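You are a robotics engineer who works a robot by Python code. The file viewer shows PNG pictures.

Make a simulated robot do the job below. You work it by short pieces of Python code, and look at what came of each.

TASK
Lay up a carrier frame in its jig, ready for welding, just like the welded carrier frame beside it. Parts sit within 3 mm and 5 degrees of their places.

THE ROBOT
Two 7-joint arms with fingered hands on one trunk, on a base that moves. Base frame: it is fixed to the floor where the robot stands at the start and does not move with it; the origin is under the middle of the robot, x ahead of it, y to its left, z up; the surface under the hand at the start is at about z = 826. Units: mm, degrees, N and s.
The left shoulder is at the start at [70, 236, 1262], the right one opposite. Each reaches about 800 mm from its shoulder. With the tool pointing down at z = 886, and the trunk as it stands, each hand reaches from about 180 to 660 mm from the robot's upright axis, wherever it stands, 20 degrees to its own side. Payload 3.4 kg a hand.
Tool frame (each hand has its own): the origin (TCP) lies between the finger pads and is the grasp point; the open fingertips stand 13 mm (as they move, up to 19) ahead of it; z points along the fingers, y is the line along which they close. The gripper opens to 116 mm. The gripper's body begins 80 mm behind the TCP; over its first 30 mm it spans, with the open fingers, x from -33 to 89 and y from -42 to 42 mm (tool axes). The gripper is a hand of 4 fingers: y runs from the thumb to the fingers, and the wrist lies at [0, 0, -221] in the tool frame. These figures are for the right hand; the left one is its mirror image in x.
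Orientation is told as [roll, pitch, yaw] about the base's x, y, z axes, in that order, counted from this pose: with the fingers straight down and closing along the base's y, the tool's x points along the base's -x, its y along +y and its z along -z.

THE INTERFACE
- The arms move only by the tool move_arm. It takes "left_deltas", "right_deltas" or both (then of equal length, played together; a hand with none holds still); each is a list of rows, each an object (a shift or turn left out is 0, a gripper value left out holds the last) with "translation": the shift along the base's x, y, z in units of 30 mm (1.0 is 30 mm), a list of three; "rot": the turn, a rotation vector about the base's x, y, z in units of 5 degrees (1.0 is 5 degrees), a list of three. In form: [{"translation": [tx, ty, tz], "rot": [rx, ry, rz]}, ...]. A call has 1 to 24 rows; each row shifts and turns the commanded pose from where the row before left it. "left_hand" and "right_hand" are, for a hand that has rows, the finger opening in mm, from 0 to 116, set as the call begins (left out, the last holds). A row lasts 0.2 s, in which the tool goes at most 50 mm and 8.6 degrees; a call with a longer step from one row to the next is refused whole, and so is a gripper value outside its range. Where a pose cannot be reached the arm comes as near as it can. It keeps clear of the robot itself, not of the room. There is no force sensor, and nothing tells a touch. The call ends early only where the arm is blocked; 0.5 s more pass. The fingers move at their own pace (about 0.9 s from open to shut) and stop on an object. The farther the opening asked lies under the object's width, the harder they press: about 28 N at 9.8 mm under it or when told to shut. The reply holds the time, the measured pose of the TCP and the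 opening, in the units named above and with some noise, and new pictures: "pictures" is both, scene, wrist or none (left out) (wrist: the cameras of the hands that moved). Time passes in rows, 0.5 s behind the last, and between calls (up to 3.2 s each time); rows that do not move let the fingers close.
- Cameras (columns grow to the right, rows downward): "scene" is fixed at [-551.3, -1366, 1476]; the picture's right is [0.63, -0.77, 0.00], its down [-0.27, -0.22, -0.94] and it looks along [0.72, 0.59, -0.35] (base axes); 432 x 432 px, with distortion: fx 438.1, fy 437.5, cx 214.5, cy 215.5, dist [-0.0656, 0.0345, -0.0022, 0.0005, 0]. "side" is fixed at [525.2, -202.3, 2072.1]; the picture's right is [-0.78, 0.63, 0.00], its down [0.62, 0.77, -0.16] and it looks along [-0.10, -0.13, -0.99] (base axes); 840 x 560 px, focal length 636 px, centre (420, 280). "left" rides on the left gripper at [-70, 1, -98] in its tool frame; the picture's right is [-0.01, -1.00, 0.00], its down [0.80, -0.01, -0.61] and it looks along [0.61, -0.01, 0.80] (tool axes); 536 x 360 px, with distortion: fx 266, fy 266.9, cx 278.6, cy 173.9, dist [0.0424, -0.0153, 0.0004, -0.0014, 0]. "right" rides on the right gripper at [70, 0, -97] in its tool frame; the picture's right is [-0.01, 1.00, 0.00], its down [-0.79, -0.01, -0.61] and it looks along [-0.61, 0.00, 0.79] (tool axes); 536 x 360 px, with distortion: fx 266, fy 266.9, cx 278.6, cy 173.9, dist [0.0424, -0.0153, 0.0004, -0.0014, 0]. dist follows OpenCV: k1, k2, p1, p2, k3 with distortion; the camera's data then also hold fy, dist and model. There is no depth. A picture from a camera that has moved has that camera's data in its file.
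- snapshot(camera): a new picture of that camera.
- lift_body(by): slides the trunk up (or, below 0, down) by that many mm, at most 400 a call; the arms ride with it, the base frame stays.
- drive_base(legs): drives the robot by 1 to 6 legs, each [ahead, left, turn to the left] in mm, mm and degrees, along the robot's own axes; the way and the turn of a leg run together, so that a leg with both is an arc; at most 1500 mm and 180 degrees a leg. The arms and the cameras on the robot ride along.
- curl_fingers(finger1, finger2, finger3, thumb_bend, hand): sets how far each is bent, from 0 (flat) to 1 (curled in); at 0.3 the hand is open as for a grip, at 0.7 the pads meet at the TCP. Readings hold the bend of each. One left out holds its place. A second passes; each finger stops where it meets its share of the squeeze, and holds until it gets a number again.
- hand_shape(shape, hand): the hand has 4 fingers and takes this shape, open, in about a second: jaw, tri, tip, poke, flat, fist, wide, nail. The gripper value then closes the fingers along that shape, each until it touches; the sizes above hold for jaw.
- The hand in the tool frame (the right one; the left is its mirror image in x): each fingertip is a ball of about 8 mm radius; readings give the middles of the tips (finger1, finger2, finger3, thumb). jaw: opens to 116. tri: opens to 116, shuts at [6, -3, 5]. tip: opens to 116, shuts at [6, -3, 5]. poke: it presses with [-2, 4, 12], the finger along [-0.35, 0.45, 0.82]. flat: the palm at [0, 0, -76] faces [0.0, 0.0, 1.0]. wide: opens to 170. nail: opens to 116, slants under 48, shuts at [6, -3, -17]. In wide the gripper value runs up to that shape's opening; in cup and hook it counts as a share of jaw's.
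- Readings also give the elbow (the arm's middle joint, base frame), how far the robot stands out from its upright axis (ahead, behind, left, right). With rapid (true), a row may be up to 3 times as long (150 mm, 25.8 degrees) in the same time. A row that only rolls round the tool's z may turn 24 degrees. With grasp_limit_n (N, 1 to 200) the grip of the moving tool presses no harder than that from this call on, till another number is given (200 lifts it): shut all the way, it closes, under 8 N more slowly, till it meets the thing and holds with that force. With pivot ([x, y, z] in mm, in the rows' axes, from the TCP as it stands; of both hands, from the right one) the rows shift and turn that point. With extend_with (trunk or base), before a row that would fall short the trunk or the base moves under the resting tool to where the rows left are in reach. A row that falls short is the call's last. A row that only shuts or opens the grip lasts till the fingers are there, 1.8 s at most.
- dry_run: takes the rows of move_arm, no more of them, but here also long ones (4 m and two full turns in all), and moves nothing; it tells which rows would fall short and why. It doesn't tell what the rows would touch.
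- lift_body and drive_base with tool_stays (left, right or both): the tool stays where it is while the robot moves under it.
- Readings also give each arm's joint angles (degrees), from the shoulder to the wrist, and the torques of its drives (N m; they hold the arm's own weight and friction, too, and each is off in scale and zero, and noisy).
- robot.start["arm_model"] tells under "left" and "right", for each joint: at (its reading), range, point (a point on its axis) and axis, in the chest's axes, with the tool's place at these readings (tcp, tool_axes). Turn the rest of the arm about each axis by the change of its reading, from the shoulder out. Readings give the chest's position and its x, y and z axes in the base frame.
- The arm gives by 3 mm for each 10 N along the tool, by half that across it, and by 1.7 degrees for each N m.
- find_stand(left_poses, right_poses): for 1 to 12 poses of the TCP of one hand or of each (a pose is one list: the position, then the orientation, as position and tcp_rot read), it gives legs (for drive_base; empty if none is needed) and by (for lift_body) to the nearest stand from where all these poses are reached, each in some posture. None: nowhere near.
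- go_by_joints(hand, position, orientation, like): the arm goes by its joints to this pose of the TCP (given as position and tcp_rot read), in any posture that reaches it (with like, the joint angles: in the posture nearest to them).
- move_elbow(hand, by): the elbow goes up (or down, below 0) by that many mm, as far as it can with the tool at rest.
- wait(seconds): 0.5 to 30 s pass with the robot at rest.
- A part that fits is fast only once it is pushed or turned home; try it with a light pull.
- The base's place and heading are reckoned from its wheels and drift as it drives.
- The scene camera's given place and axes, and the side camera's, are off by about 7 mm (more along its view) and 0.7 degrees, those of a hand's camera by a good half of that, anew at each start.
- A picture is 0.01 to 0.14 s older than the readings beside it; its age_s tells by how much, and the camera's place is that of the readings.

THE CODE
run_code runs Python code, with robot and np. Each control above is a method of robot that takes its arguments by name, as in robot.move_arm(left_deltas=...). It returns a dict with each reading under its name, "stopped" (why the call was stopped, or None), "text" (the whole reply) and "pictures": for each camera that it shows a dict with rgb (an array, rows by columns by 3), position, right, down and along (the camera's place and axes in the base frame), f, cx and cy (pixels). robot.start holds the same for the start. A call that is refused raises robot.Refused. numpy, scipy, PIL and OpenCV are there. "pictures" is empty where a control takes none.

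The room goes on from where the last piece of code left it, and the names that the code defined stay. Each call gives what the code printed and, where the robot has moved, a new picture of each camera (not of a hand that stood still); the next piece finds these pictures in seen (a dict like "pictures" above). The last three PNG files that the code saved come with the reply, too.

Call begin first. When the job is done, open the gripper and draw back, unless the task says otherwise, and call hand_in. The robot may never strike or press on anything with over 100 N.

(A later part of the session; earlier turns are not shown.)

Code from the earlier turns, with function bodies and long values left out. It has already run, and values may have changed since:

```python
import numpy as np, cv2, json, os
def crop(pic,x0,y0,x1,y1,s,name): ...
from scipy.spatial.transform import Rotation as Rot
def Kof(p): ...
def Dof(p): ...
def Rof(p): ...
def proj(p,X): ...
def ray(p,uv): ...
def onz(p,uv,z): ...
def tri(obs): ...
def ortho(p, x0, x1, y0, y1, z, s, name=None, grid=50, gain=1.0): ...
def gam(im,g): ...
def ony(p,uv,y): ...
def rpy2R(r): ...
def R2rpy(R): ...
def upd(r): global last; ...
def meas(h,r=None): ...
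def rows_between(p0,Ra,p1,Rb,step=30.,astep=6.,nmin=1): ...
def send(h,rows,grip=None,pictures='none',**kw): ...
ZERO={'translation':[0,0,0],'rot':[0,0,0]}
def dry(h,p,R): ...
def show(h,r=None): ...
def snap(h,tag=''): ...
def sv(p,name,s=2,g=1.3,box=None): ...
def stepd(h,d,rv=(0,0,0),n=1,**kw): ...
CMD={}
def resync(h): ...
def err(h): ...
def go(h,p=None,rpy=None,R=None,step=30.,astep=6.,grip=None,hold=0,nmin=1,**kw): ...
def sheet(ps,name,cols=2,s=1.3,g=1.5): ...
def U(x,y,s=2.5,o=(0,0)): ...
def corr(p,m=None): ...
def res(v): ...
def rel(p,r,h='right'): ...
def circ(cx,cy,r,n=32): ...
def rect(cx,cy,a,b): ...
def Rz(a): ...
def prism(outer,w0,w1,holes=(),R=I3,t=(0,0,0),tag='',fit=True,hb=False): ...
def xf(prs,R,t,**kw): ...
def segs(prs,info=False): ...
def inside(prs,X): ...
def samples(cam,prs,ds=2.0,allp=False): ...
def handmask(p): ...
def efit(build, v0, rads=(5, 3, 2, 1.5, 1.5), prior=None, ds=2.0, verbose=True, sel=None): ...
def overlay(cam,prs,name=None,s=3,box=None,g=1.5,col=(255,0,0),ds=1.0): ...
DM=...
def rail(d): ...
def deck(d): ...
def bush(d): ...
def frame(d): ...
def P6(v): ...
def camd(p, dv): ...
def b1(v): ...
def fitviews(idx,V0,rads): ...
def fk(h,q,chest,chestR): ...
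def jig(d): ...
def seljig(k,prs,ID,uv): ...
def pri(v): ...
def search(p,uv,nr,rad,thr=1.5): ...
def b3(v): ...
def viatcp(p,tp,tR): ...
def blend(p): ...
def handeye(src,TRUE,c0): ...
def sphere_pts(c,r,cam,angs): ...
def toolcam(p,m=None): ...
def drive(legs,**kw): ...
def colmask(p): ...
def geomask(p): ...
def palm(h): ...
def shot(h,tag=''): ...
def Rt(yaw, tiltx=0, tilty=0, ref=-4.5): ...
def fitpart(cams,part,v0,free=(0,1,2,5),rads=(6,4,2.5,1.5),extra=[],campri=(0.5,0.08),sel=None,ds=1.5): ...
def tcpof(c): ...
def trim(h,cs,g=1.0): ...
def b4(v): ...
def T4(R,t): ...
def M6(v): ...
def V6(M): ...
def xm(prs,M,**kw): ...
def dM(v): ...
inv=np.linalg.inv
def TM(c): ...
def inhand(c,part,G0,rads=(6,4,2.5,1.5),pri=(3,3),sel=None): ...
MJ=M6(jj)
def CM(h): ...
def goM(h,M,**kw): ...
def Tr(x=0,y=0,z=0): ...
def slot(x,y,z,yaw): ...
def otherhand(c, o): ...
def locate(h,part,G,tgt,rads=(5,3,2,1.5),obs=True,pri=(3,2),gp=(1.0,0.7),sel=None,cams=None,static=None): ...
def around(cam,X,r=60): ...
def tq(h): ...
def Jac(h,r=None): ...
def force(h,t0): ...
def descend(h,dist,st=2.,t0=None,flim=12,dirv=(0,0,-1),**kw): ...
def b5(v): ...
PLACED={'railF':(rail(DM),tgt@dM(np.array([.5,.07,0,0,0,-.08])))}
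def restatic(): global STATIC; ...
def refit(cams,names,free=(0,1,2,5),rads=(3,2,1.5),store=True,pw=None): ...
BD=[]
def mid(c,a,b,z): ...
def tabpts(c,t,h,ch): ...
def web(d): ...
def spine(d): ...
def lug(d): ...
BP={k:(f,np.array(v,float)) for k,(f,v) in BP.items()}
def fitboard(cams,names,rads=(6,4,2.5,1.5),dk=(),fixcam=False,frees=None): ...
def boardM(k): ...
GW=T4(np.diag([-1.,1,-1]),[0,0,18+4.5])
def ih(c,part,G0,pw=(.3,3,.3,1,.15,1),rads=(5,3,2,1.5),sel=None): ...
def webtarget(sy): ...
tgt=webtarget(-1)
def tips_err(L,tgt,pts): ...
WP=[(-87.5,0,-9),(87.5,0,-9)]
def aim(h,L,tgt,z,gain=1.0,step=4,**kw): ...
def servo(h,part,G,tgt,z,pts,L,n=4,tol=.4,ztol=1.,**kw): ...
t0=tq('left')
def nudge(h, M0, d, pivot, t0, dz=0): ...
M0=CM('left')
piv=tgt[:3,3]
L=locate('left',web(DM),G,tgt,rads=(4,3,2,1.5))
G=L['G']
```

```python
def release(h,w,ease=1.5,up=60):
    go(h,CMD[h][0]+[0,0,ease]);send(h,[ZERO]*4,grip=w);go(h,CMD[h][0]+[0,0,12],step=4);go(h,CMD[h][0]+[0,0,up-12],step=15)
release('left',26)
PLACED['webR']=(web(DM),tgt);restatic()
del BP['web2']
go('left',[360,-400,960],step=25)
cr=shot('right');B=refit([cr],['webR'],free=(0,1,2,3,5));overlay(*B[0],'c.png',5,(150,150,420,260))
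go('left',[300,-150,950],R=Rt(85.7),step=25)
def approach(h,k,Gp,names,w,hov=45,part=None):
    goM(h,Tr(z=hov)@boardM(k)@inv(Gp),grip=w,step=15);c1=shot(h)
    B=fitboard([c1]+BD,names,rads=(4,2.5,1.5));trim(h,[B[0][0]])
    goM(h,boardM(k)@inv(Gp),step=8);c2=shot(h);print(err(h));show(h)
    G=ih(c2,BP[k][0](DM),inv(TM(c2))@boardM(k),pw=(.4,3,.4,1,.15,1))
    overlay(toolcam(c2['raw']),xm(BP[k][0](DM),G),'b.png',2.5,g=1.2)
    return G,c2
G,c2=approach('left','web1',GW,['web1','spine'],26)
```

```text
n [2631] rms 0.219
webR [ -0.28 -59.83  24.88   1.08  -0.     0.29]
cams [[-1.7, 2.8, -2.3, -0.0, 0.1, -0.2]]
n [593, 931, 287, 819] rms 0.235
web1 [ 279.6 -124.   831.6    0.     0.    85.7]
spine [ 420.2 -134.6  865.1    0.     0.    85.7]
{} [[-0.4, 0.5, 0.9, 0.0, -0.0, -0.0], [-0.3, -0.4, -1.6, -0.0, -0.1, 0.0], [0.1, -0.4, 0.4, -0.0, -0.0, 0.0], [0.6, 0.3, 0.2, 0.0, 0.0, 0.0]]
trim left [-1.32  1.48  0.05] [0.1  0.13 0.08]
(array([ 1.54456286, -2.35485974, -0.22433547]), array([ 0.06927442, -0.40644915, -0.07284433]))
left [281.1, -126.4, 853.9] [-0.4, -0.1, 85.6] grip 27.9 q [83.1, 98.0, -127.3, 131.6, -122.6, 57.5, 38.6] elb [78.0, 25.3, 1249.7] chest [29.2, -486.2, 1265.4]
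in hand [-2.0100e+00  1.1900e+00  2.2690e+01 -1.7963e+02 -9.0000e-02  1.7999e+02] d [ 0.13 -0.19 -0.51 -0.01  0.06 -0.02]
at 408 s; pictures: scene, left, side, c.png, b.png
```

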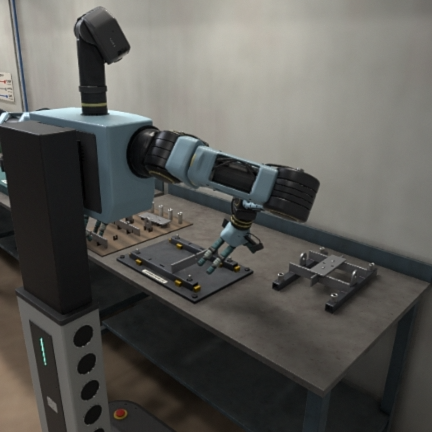

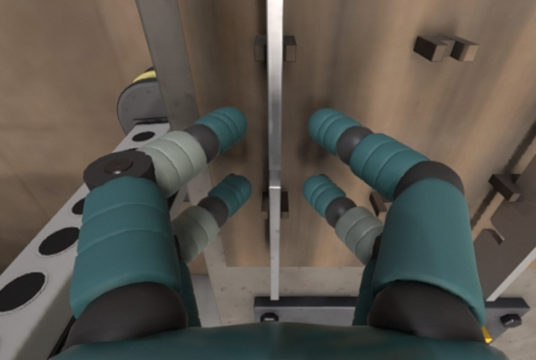

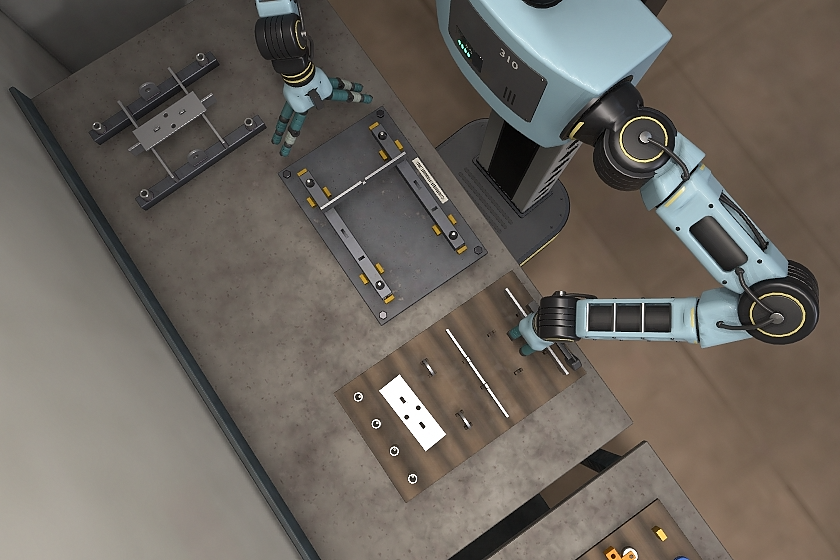

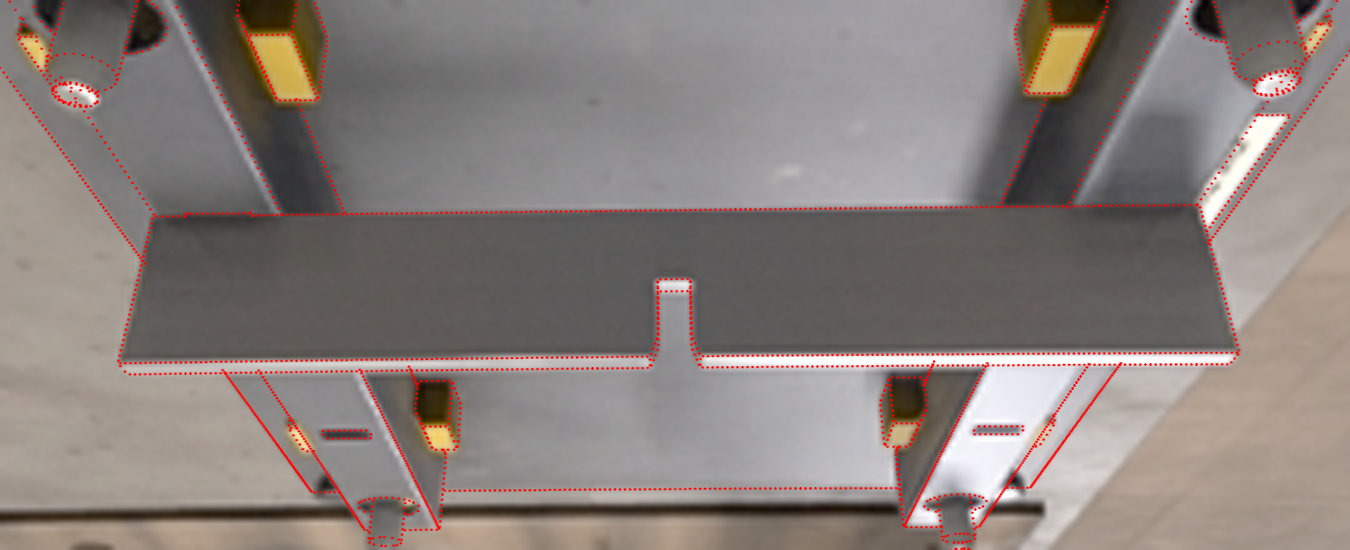

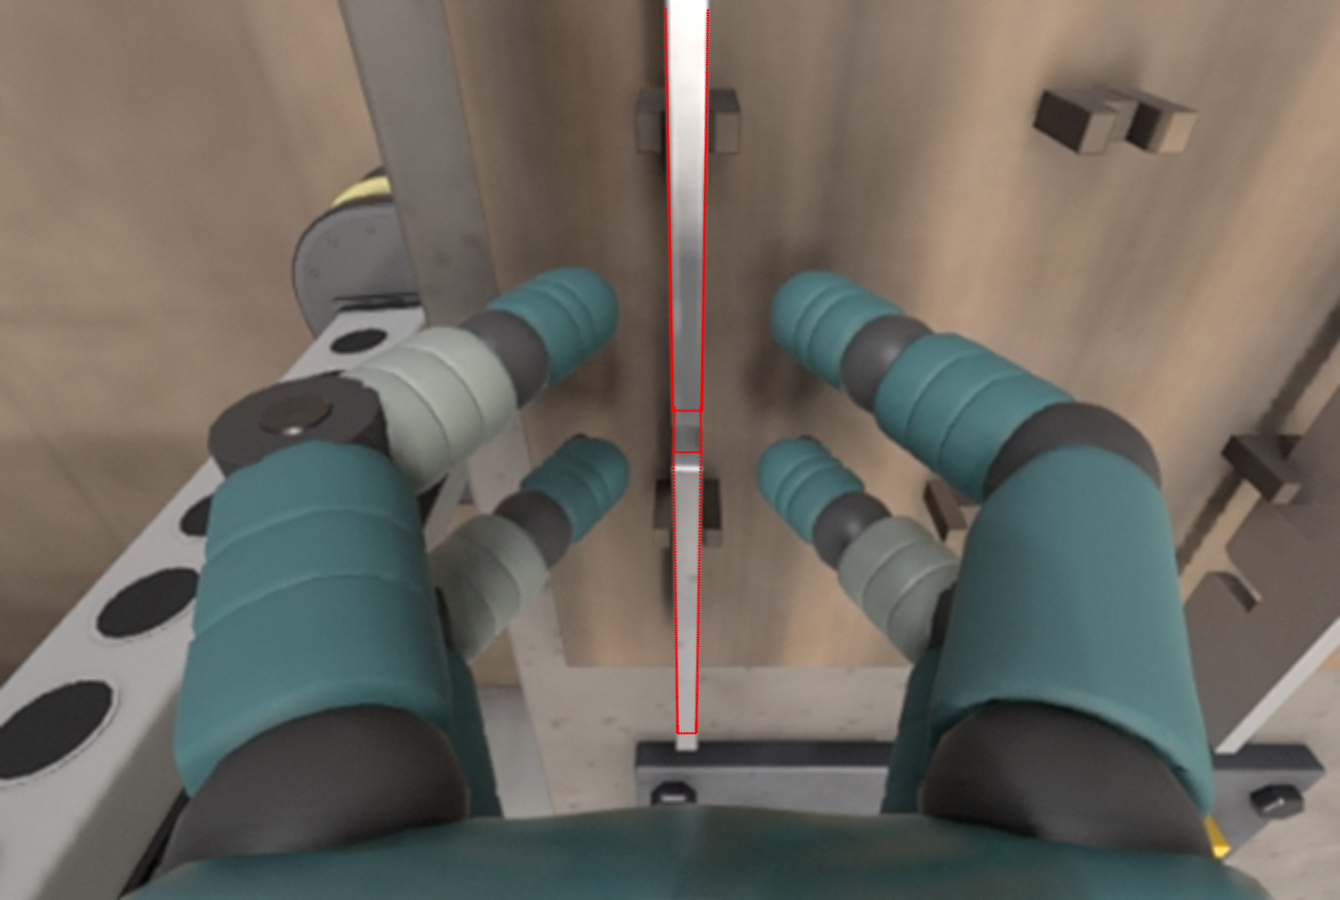

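```python
BP['web1'][1][2]=834
go('left',CMD['left'][0]+1.0*CMD['left'][1][:,1]-1.5*CMD['left'][1][:,0]+[0,0,1.5]);c2=shot('left')
G=ih(c2,web(DM),inv(TM(c2))@boardM('web1'),pw=(1,3,1,1,.15,1));t0=tq('left')
r=send('left',[ZERO]*5,grip=0);print(r['left_grip_width'],r['left_fingertips'],force('left',t0).round(1))
assert descend('left',20,5,t0,dirv=(0,0,1),flim=9)==20
c3=shot('left');G=ih(c3,web(DM),G,pw=(1,3,1,1,.15,1));del BP['web1']
go('left',CMD['left'][0]+[0,0,70],step=15)
go('left',[365,-340,950],R=Rt(-4.3),step=25,astep=6)
tgt=webtarget(1)
goM('left',Tr(z=45)@tgt@inv(G),step=20);show('left')
go('right',[358,-605,945],R=Rt(85.7,17,0),step=15)
goM('left',Tr(z=18)@tgt@inv(G),step=8)
L=locate('left',web(DM),G,tgt,rads=(6,4,3,2,1.5),gp=(1,1));G=L['G']
overlay(*L['B'][0],'a.png',2.5,g=1.2);overlay(*L['B'][1],'b.png',4.5,(130,50,430,290));None
```

```text
in hand [ 2.3700e+00  9.1000e-01  2.3580e+01 -1.7915e+02 -1.2000e-01 -1.7998e+02] d [-2.28 -1.03 -2.24  0.46  0.03 -0.01]
3.6 [[-19.3, 6.5, 4.3], [18.8, 6.5, 2.9], [19.4, -7.0, 4.1], [-20.0, -7.1, 2.6]] [ 0.2 -0.3 -3.4]
  5.0 F [ 0.5 -0.3 -4.9] e [ 1.  -2.  -1.9]
  10.0 F [-0.1 -0.  -1.5] e [ 1.9 -1.6  0.5]
  15.0 F [ 0.5 -0.3 -4. ] e [ 2.1 -1.   0.6]
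  20.0 F [ 0.  -0.  -1.9] e [ 0.5  0.1 -1.2]
in hand [ 3.9300e+00  8.3000e-01  2.4990e+01 -1.7861e+02 -1.5000e-01 -1.7978e+02] d [-1.56 -0.1  -1.41  0.54  0.03 -0.2 ]
slot distance 175.12
left [373.0, -442.0, 925.1] [-1.5, -0.2, -3.8] grip 3.3 q [83.2, 28.9, -104.8, 117.5, -104.2, 75.3, -3.0] elb [345.3, -141.5, 1222.0] chest [29.7, -487.0, 1260.4]
n [878, 2842] rms 0.255
part - target (jig axes) [ 6.96  0.32 23.08 -0.4   0.38 -0.06] | dG [ 3.95 -0.05  4.95 -0.32  0.2   0.01] | cams [[-0.5, 0.8, -0.0, 0.1, 0.2, 0.0], [-1.5, 2.5, -2.3, -0.0, 0.1, -0.3]]
at 426 s; pictures: scene, right, left, side, a.png, b.png
```

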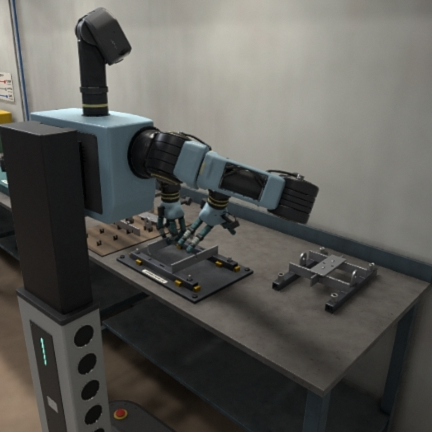

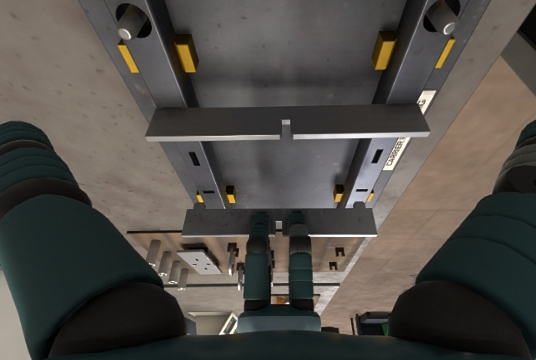

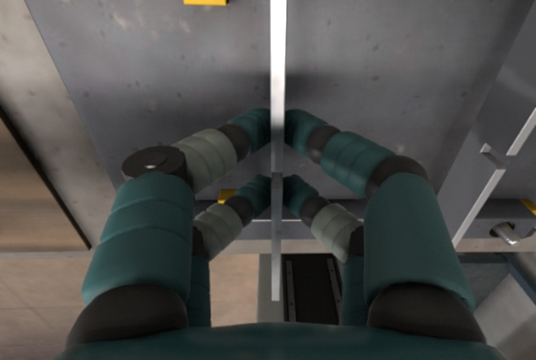

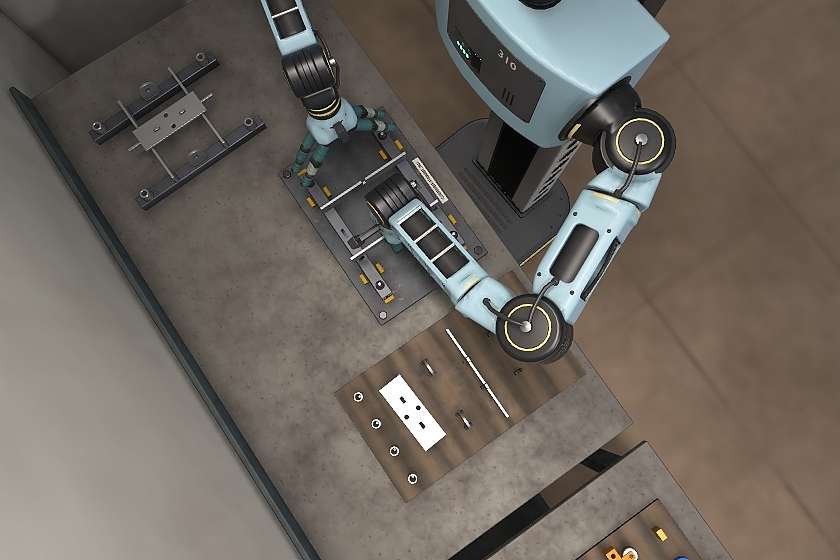

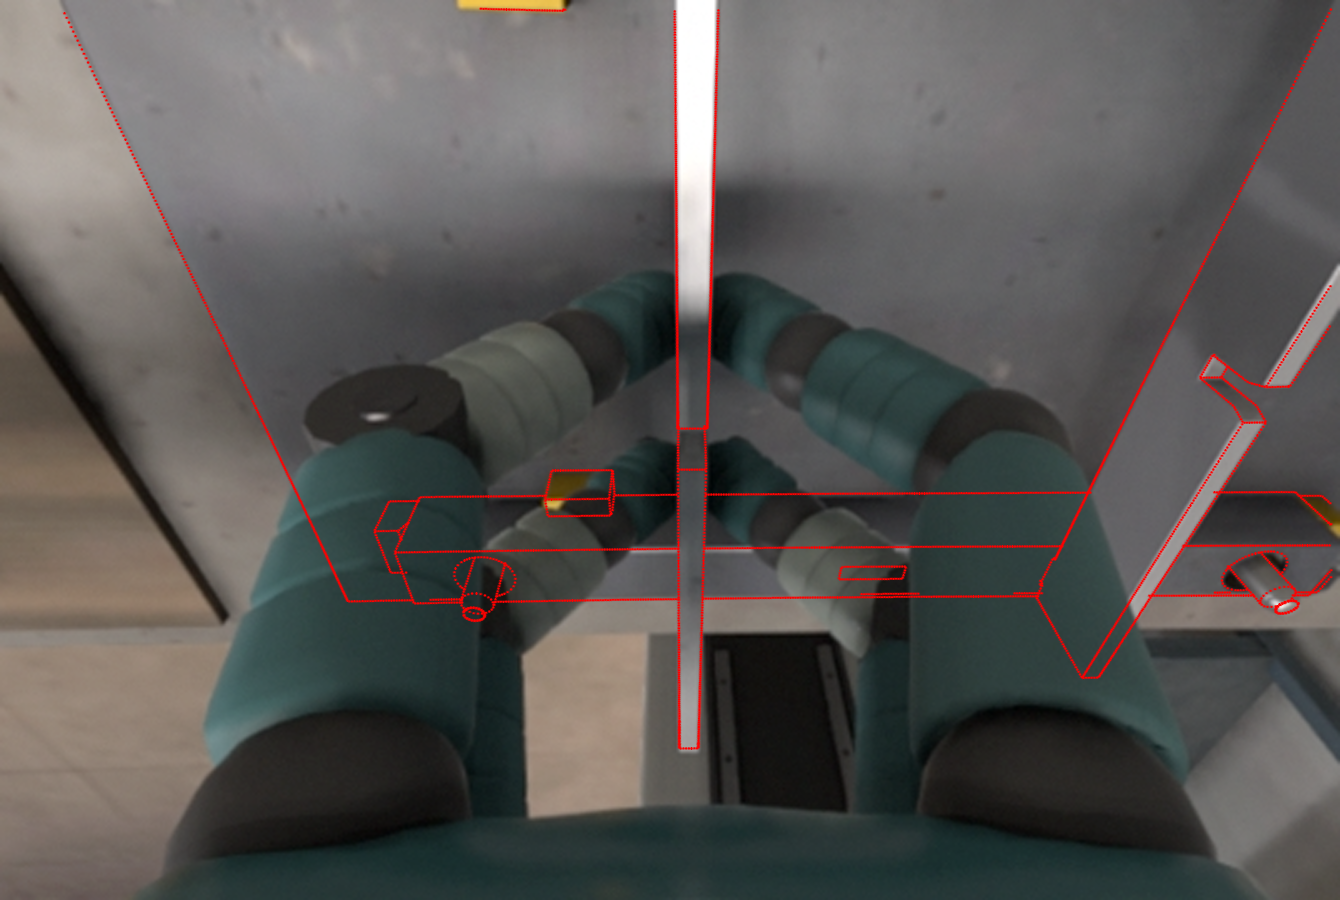

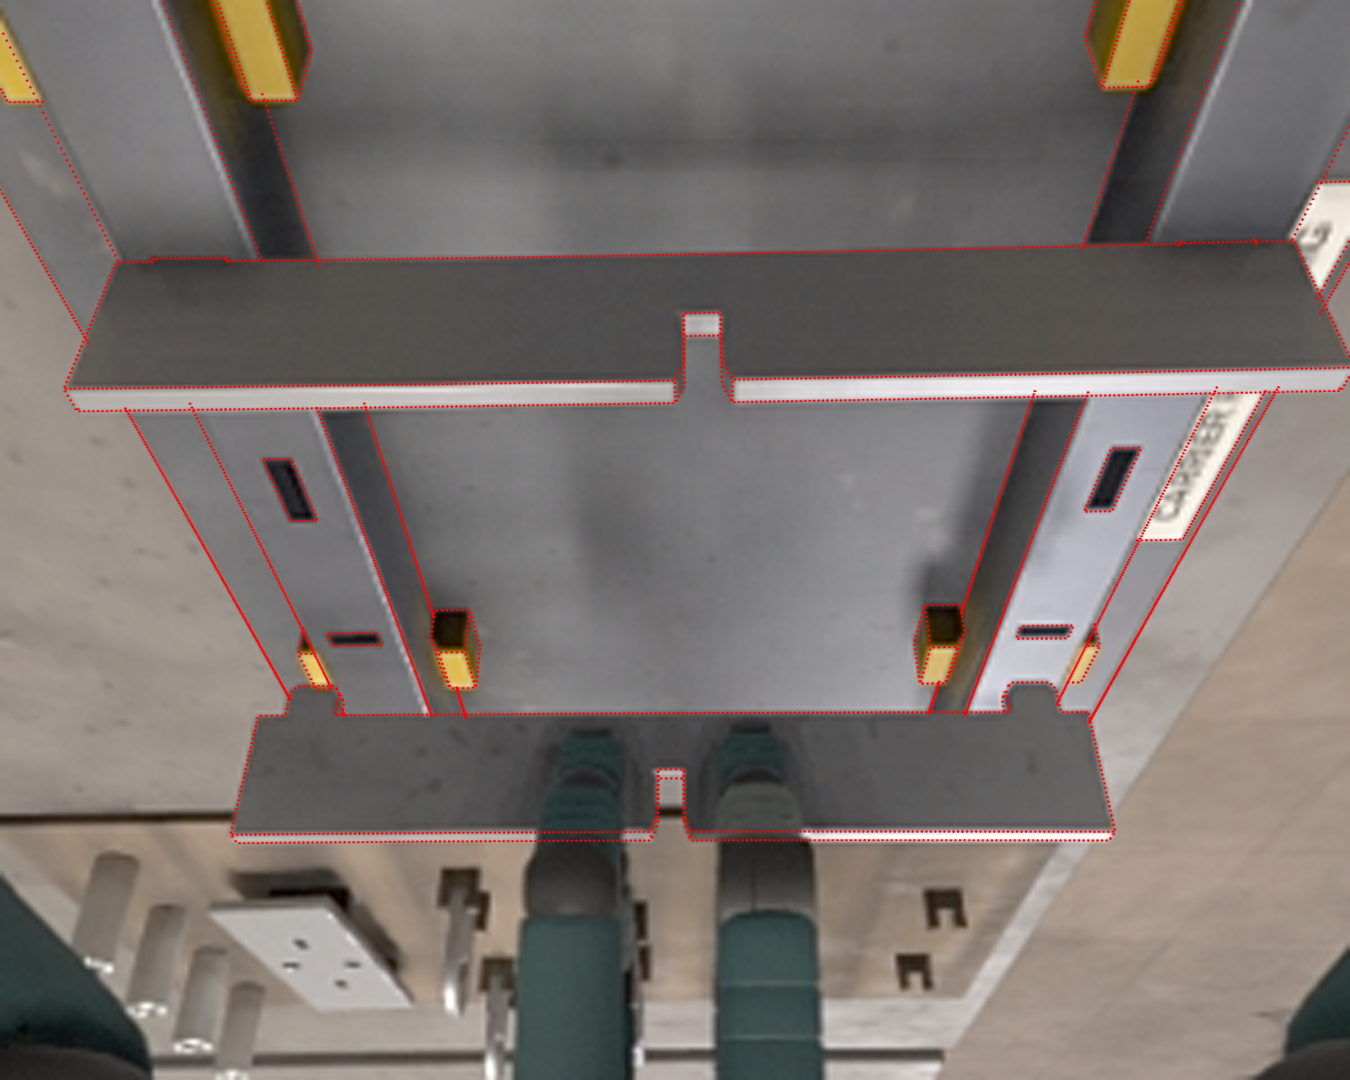

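```python
WP=[(-87.5,0,-8),(87.5,0,-8)]
aim('left',L,tgt,14);L=locate('left',web(DM),G,tgt);G=L['G']
L,G=servo('left',web(DM),G,tgt,10.3,WP,L,n=4)
aim('left',L,tgt,9.5,gain=.5);t0=tq('left')
d=descend('left',13,1,t0,flim=4.5)
L=locate('left',web(DM),G,tgt,rads=(4,3,2,1.5));G=L['G'];print(tips_err(L,tgt,WP))
overlay(*L['B'][1],'b.png',6,(170,160,400,250));overlay(L['B'][1][0],None,'a.png',6,(170,160,400,250));None
```

```text
n [824, 2736] rms 0.241
part - target (jig axes) [-9.500e-01 -3.700e-01  1.387e+01 -3.300e-01  1.500e-01  1.000e-02] | dG [-0.07 -0.21  0.31 -0.38 -0.04 -0.02] | cams [[0.1, 0.7, -0.6, 0.2, 0.3, -0.0], [-1.5, 2.4, -2.4, -0.0, 0.1, -0.3]]
n [799, 2699] rms 0.238
part - target (jig axes) [-0.19  0.25 10.86 -0.07 -0.15 -0.04] | dG [-0.05 -0.06 -0.01 -0.12 -0.05 -0.01] | cams [[0.5, 1.9, 0.3, 0.2, 0.3, -0.1], [-1.4, 2.4, -2.4, -0.0, 0.1, -0.3]]
   tips [[-0.17, 0.3, 10.62], [-0.17, 0.18, 11.09]]
  1.0 F [-0.3  0.2 -0.7] e [ 2.3 -1.1  0.1]
  2.0 F [-0.1 -0.3  1.4] e [ 3.7 -1.3  0.3]
  3.0 F [-0.8  0.3  1.9] e [ 1.9 -0.6  2. ]
  4.0 F [-0.1  0.6  4.7] e [ 1.8 -0.7  2.8]
  force limit
n [804, 2703] rms 0.239
part - target (jig axes) [-0.14 -0.42  7.62  0.1   0.1  -0.03] | dG [-0.08  0.06  0.14  0.14  0.18 -0.06] | cams [[-0.1, 0.3, -0.5, 0.2, 0.3, -0.1], [-1.4, 2.4, -2.4, -0.0, 0.1, -0.2]]
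[[-0.16, -0.36, 7.78], [-0.16, -0.45, 7.46]]
at 434 s; pictures: scene, left, side, b.png, a.png
```

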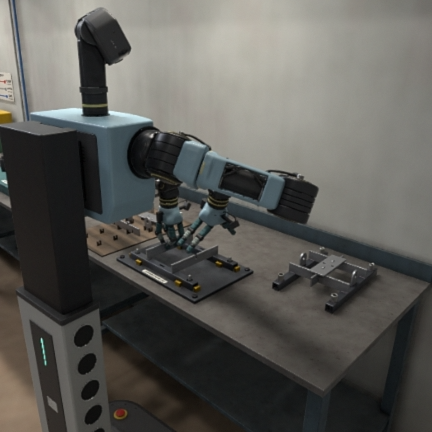

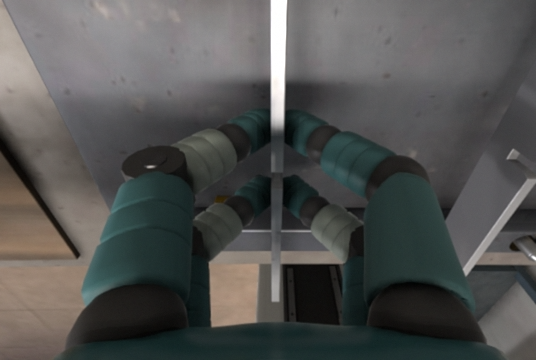

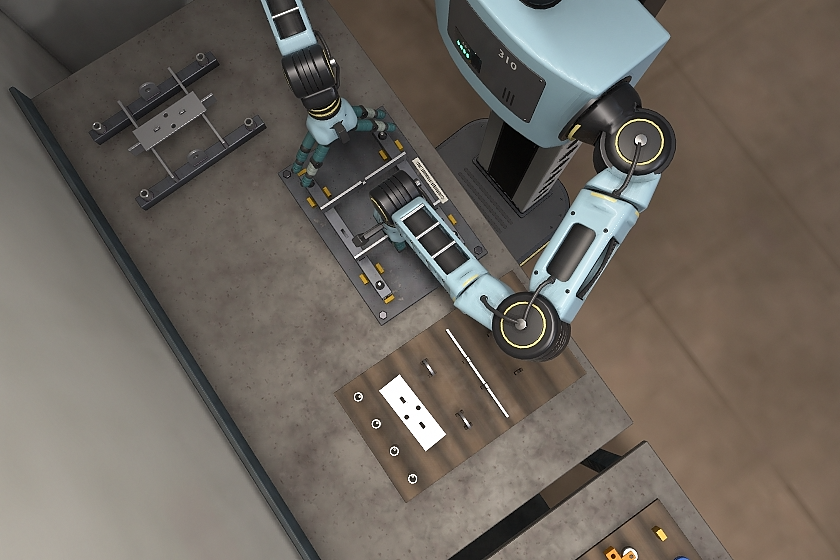

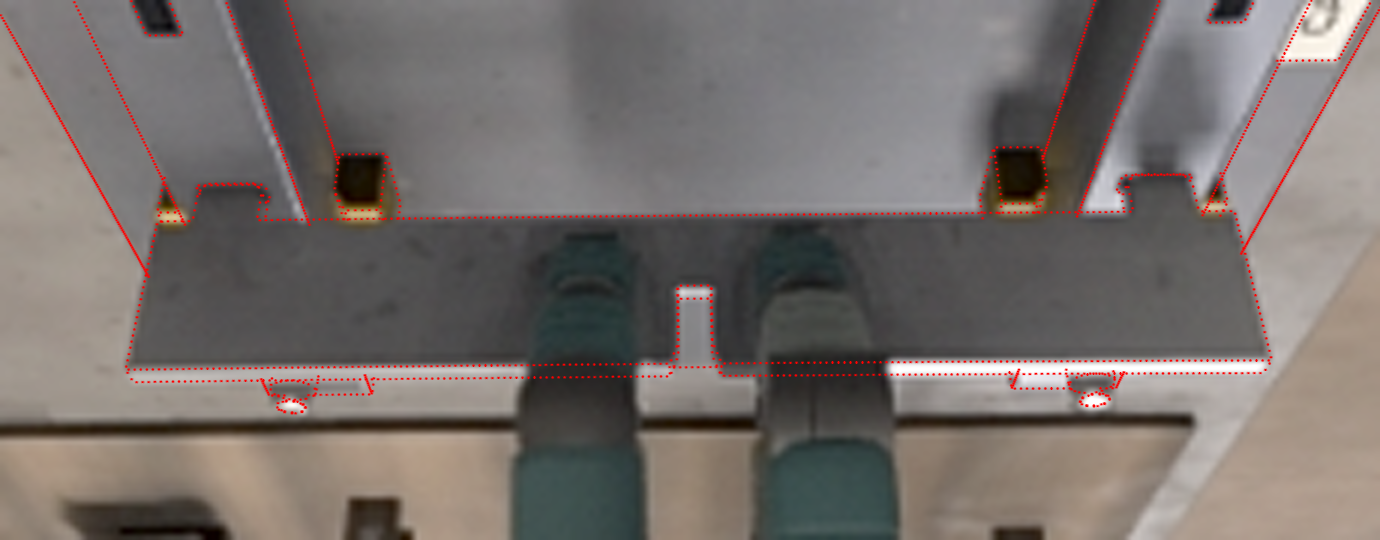

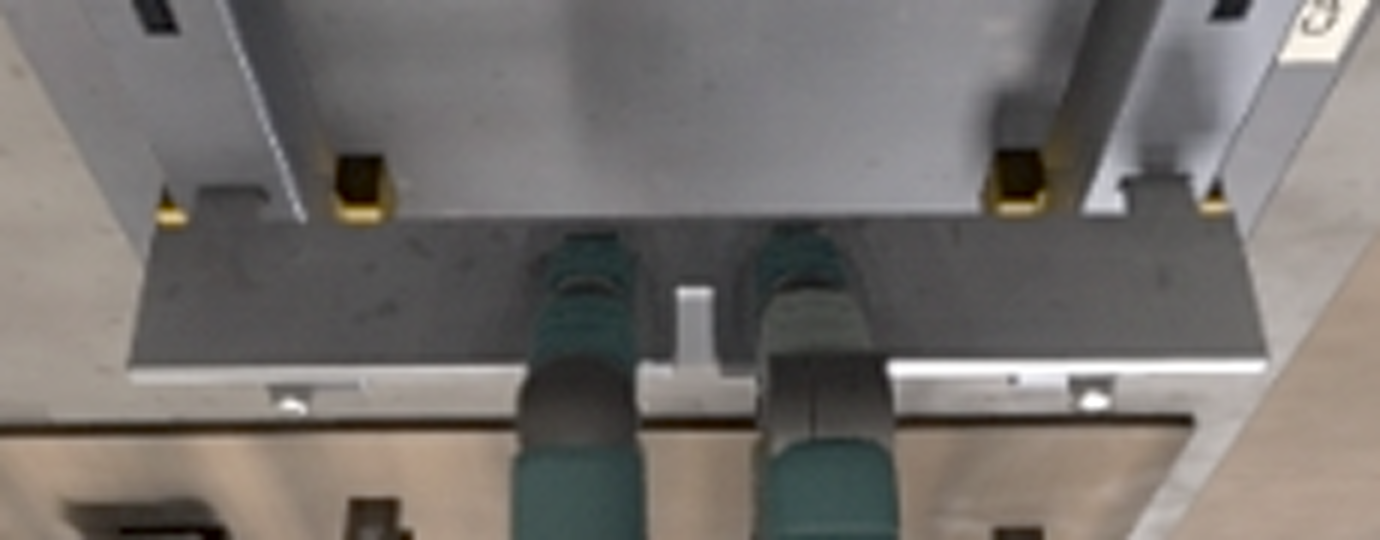

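```python
M0=CM('left');piv=tgt[:3,3];ok=False
for d in [(0,.4,0),(0,.8,0),(0,.3,.3),(0,-.3,0),(0,-.7,-.3),(0,-1.1,0),(0,-.8,.4),(0,0,.6),(0,.6,-.4),(0,1.3,0)]:
    F=nudge('left',M0,d,piv,t0)
    if F[2]<2.2: ok=True;break
L=locate('left',web(DM),G,tgt,rads=(4,3,2,1.5));G=L['G'];print(tips_err(L,tgt,WP))
overlay(L['B'][1][0],None,'a.png',6,(170,160,400,250));None
```

```text
(0, 0.4, 0) 0 F [-0.7  0.5  4.7] e [ 1.9 -1.1  2.8]
   (0, 0.8, 0) 0 F [-0.2 -0.6  6.9] e [ 1.8 -1.2  2.7]
   (0, 0.3, 0.3) 0 F [-0.7 -0.6  5.5] e [ 1.9 -0.8  2.8]
   (0, -0.3, 0) 0 F [-0.9  1.9  7.7] e [ 1.9 -0.6  2.7]
   (0, -0.7, -0.3) 0 F [-0.7  2.1  7.1] e [2.1 0.1 2. ]
   (0, -1.1, 0) 0 F [-1.1  1.9  4.8] e [ 2.4 -0.   2.1]
   (0, -0.8, 0.4) 0 F [-0.4  0.3  5. ] e [2.3 0.1 2.1]
   (0, 0, 0.6) 0 F [ 0.  -1.2  5.4] e [ 2.3 -0.4  2.1]
   (0, 0.6, -0.4) 0 F [ 0.3 -1.1  8.2] e [ 2.2 -0.8  2. ]
   (0, 1.3, 0) 0 F [ 0.3 -1.2  5.3] e [ 1.9 -3.1  3. ]
n [787, 2713] rms 0.238
part - target (jig axes) [ 0.06 -0.36  7.47 -0.42  0.13 -0.19] | dG [-0.08 -0.06 -0.02 -0.39  0.03  0.16] | cams [[0.4, 0.7, -1.1, 0.2, 0.3, -0.0], [-1.4, 2.3, -2.4, 0.0, 0.1, -0.2]]
[[0.04, -0.13, 7.67], [0.04, -0.71, 7.27]]
at 440 s; pictures: scene, side, a.png
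```

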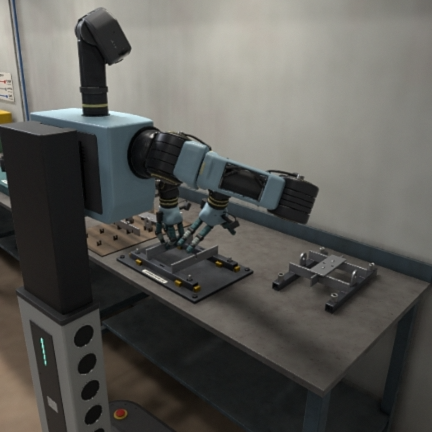

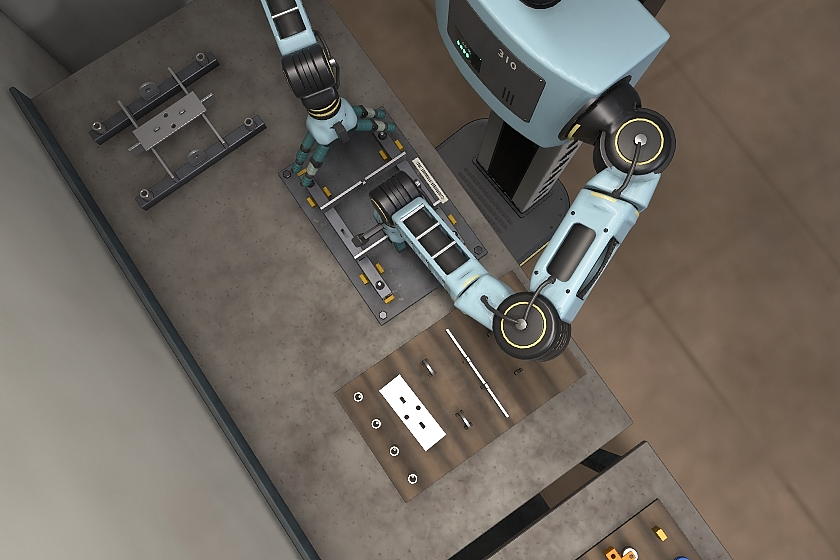

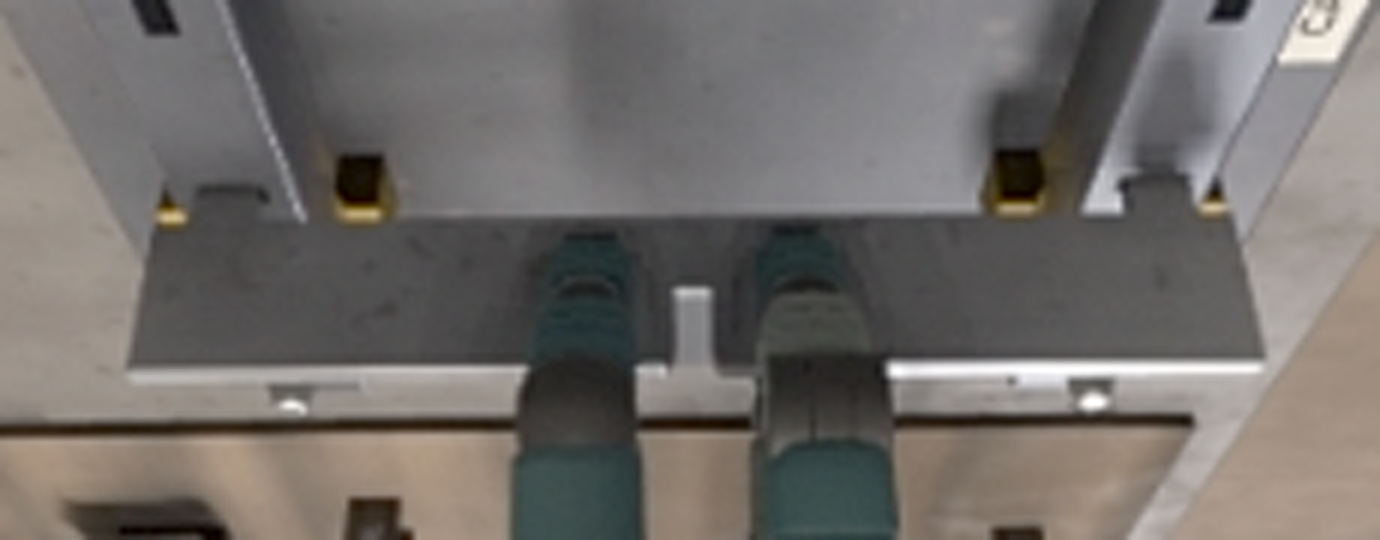

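```python
def zread(h): return meas(h)[0][2]
z0=zread('left');ok=False
for y in [.5,0,-.5,-1,-1.5,-2,-2.5,-3]:
    F=nudge('left',M0,(0,y,0),piv,t0,dz=.5)
    if zread('left')<z0-1.3 and F[2]<2.5: ok=True;break
L=locate('left',web(DM),G,tgt,rads=(4,3,2,1.5));G=L['G'];print(ok,tips_err(L,tgt,WP))
overlay(L['B'][1][0],None,'a.png',6,(170,160,400,250));None
```

```text
(0, 0.5, 0) 0.5 F [-0.7 -0.8  5.3] e [ 2.1 -2.4  2.5]
   (0, 0, 0) 0.5 F [-1.1 -0.6  5.3] e [ 2.1 -1.9  2.5]
   (0, -0.5, 0) 0.5 F [-0.3  0.3  4.6] e [ 2.  -1.7  2.5]
   (0, -1, 0) 0.5 F [-0.3  1.1  3. ] e [ 1.4 -1.9  2.2]
   (0, -1.5, 0) 0.5 F [-0.3  1.5  3.2] e [ 1.4 -1.6  2.2]
   (0, -2, 0) 0.5 F [0.  1.2 3.9] e [ 3.3 -2.3  3.1]
   (0, -2.5, 0) 0.5 F [-0.5  1.6  4.5] e [ 3.4 -1.9  3.1]
   (0, -3, 0) 0.5 F [-0.2  2.1  5.7] e [2.6 0.5 2.3]
n [988, 2711] rms 0.238
part - target (jig axes) [ 0.54 -2.79  7.76  0.72  0.04 -0.13] | dG [ 0.06  0.09  0.23  0.81 -0.09 -0.4 ] | cams [[0.3, 0.7, -0.7, 0.2, 0.3, -0.1], [-1.4, 2.4, -2.3, -0.0, 0.1, -0.3]]
False [[0.54, -2.49, 7.82], [0.54, -2.88, 7.71]]
at 445 s; pictures: scene, side, a.png
```

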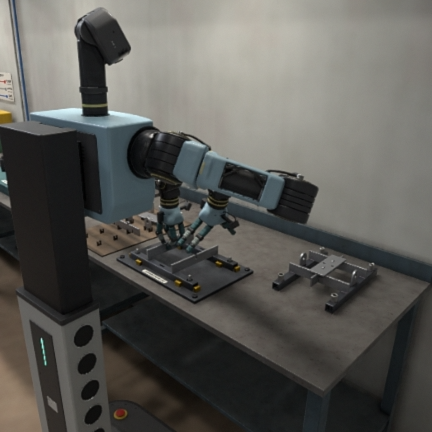

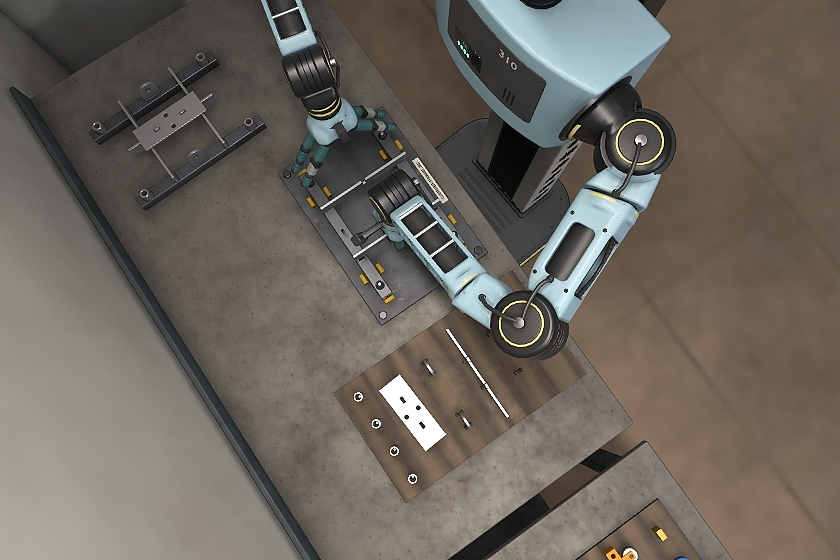

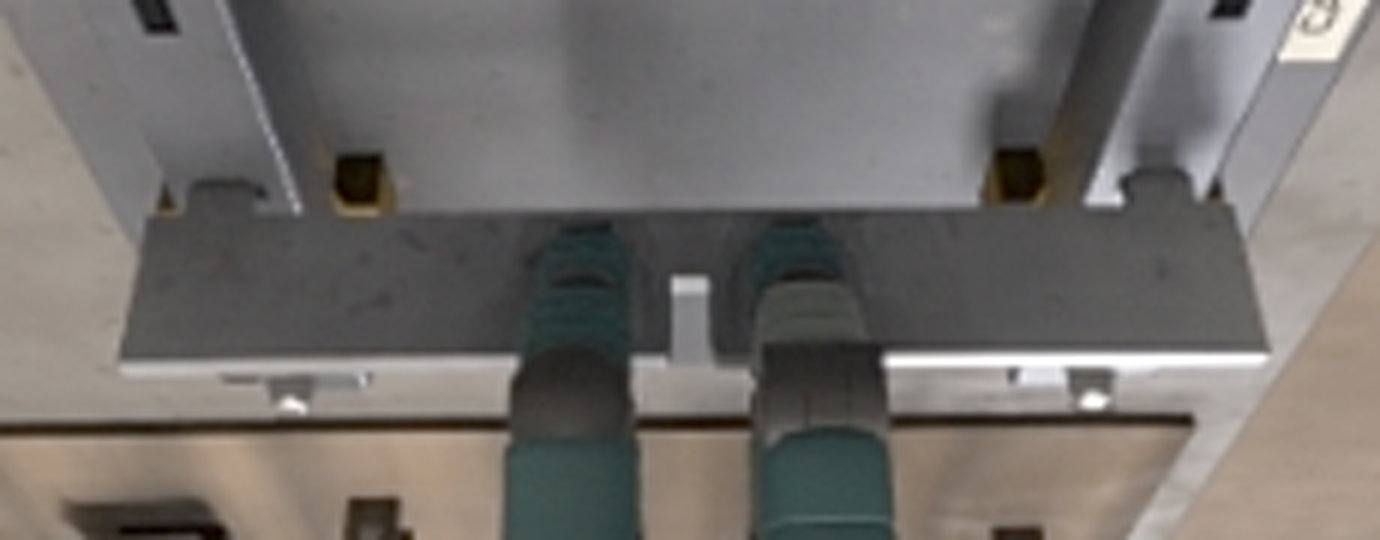

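```python
z0=zread('left');ok=False
for y in [-2,-1,0,.5,1,1.5,2,2.5,3,3.5]:
    F=nudge('left',M0,(-.3,y,0.1),piv,t0,dz=.5)
    if zread('left')<z0-1.3 and F[2]<2.5: ok=True;break
L=locate('left',web(DM),G,tgt,rads=(4,3,2,1.5));G=L['G'];print(ok,tips_err(L,tgt,WP))
overlay(L['B'][1][0],None,'a.png',6,(170,160,400,250));None
```

```text
(-0.3, -2, 0.1) 0.5 F [0.3 0.2 5.5] e [ 2.8 -0.2  2.3]
   (-0.3, -1, 0.1) 0.5 F [ 0.4 -0.2  6. ] e [ 2.8 -1.1  2.3]
   (-0.3, 0, 0.1) 0.5 F [-0.2 -1.3  4.6] e [ 2.1 -3.6  1.5]
   (-0.3, 0.5, 0.1) 0.5 F [-0.4 -1.7  5.9] e [ 2.3 -3.6  1.5]
   (-0.3, 1, 0.1) 0.5 F [ 0.3 -1.7  6. ] e [ 3.9 -2.7  1.8]
   (-0.3, 1.5, 0.1) 0.5 F [ 0.5 -2.   3.6] e [ 3.9 -3.1  1.9]
   (-0.3, 2, 0.1) 0.5 F [ 0.3 -2.4 -1.6] e [ 2.  -1.3 -0.5]
n [765, 2727] rms 0.237
part - target (jig axes) [-0.34  1.35  5.31 -0.05  0.12 -0.1 ] | dG [ 0.07 -0.04 -0.32 -0.65 -0.04  0.06] | cams [[-0.2, 0.3, -0.1, 0.3, 0.3, -0.1], [-1.4, 2.4, -2.4, -0.0, 0.1, -0.3]]
True [[-0.35, 1.49, 5.49], [-0.35, 1.19, 5.13]]
at 450 s; pictures: scene, left, side, a.png
```

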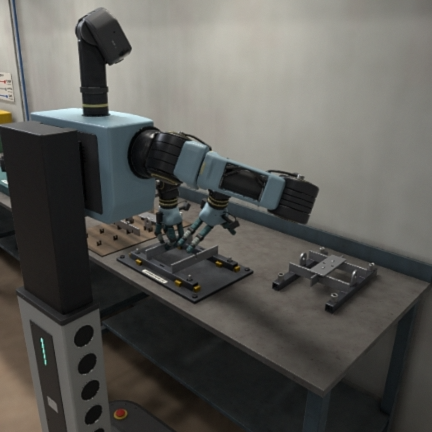

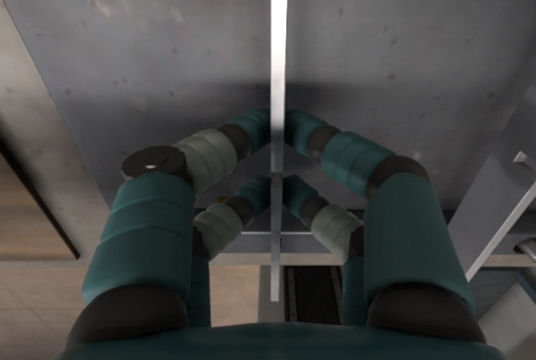

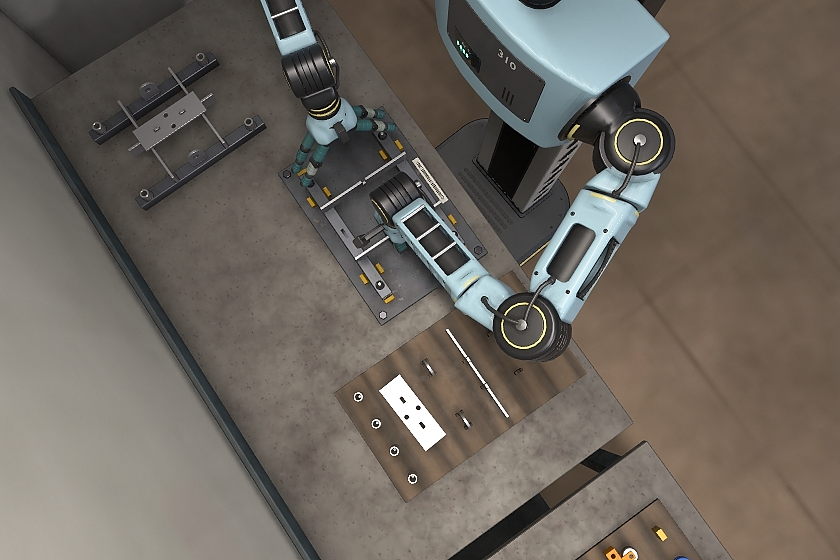

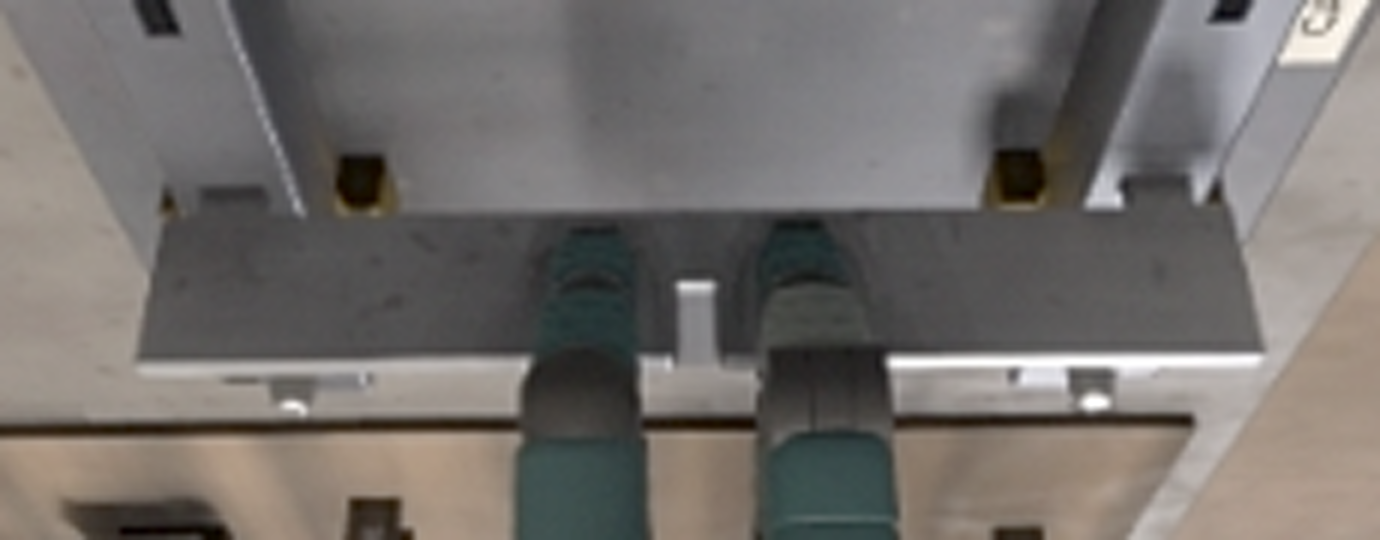

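```python
go('left',CMD['left'][0]+MJ[:3,:3]@[.2,-.9,0])
d=descend('left',10,1,t0,flim=6)
L=locate('left',web(DM),G,tgt,rads=(4,3,2,1.5));G=L['G'];print(tips_err(L,tgt,WP))
overlay(L['B'][1][0],None,'a.png',6,(170,160,400,250));None
```

```text
1.0 F [-0.2  0.1 -0.6] e [ 3.2 -1.2  0.7]
  2.0 F [-0.1 -0.8  0.3] e [ 3.  -0.7 -0.6]
  3.0 F [-0.2 -0.4  0.1] e [ 3.  -1.   0.3]
  4.0 F [-0.1  0.1 -0.2] e [ 1.9 -1.7  0.6]
  5.0 F [ 0.1 -0.3 -1.8] e [ 1.9 -1.8  1.5]
  6.0 F [-0.1 -0.  -1.3] e [ 2.2 -1.3  1. ]
  7.0 F [0.  0.2 0.9] e [ 2.1 -1.5  2.6]
  8.0 F [ 0.2 -0.9  6.5] e [ 2.  -1.5  3.5]
  force limit
n [717, 2764] rms 0.238
part - target (jig axes) [-0.24  0.5  -0.16 -0.03  0.03 -0.13] | dG [ 0.1  -0.12  0.31  0.04 -0.   -0.03] | cams [[0.2, 0.5, -1.4, 0.2, 0.3, -0.1], [-1.3, 2.3, -2.5, 0.0, 0.1, -0.2]]
[[-0.24, 0.69, -0.11], [-0.24, 0.31, -0.2]]
at 455 s; pictures: scene, left, side, a.png
```

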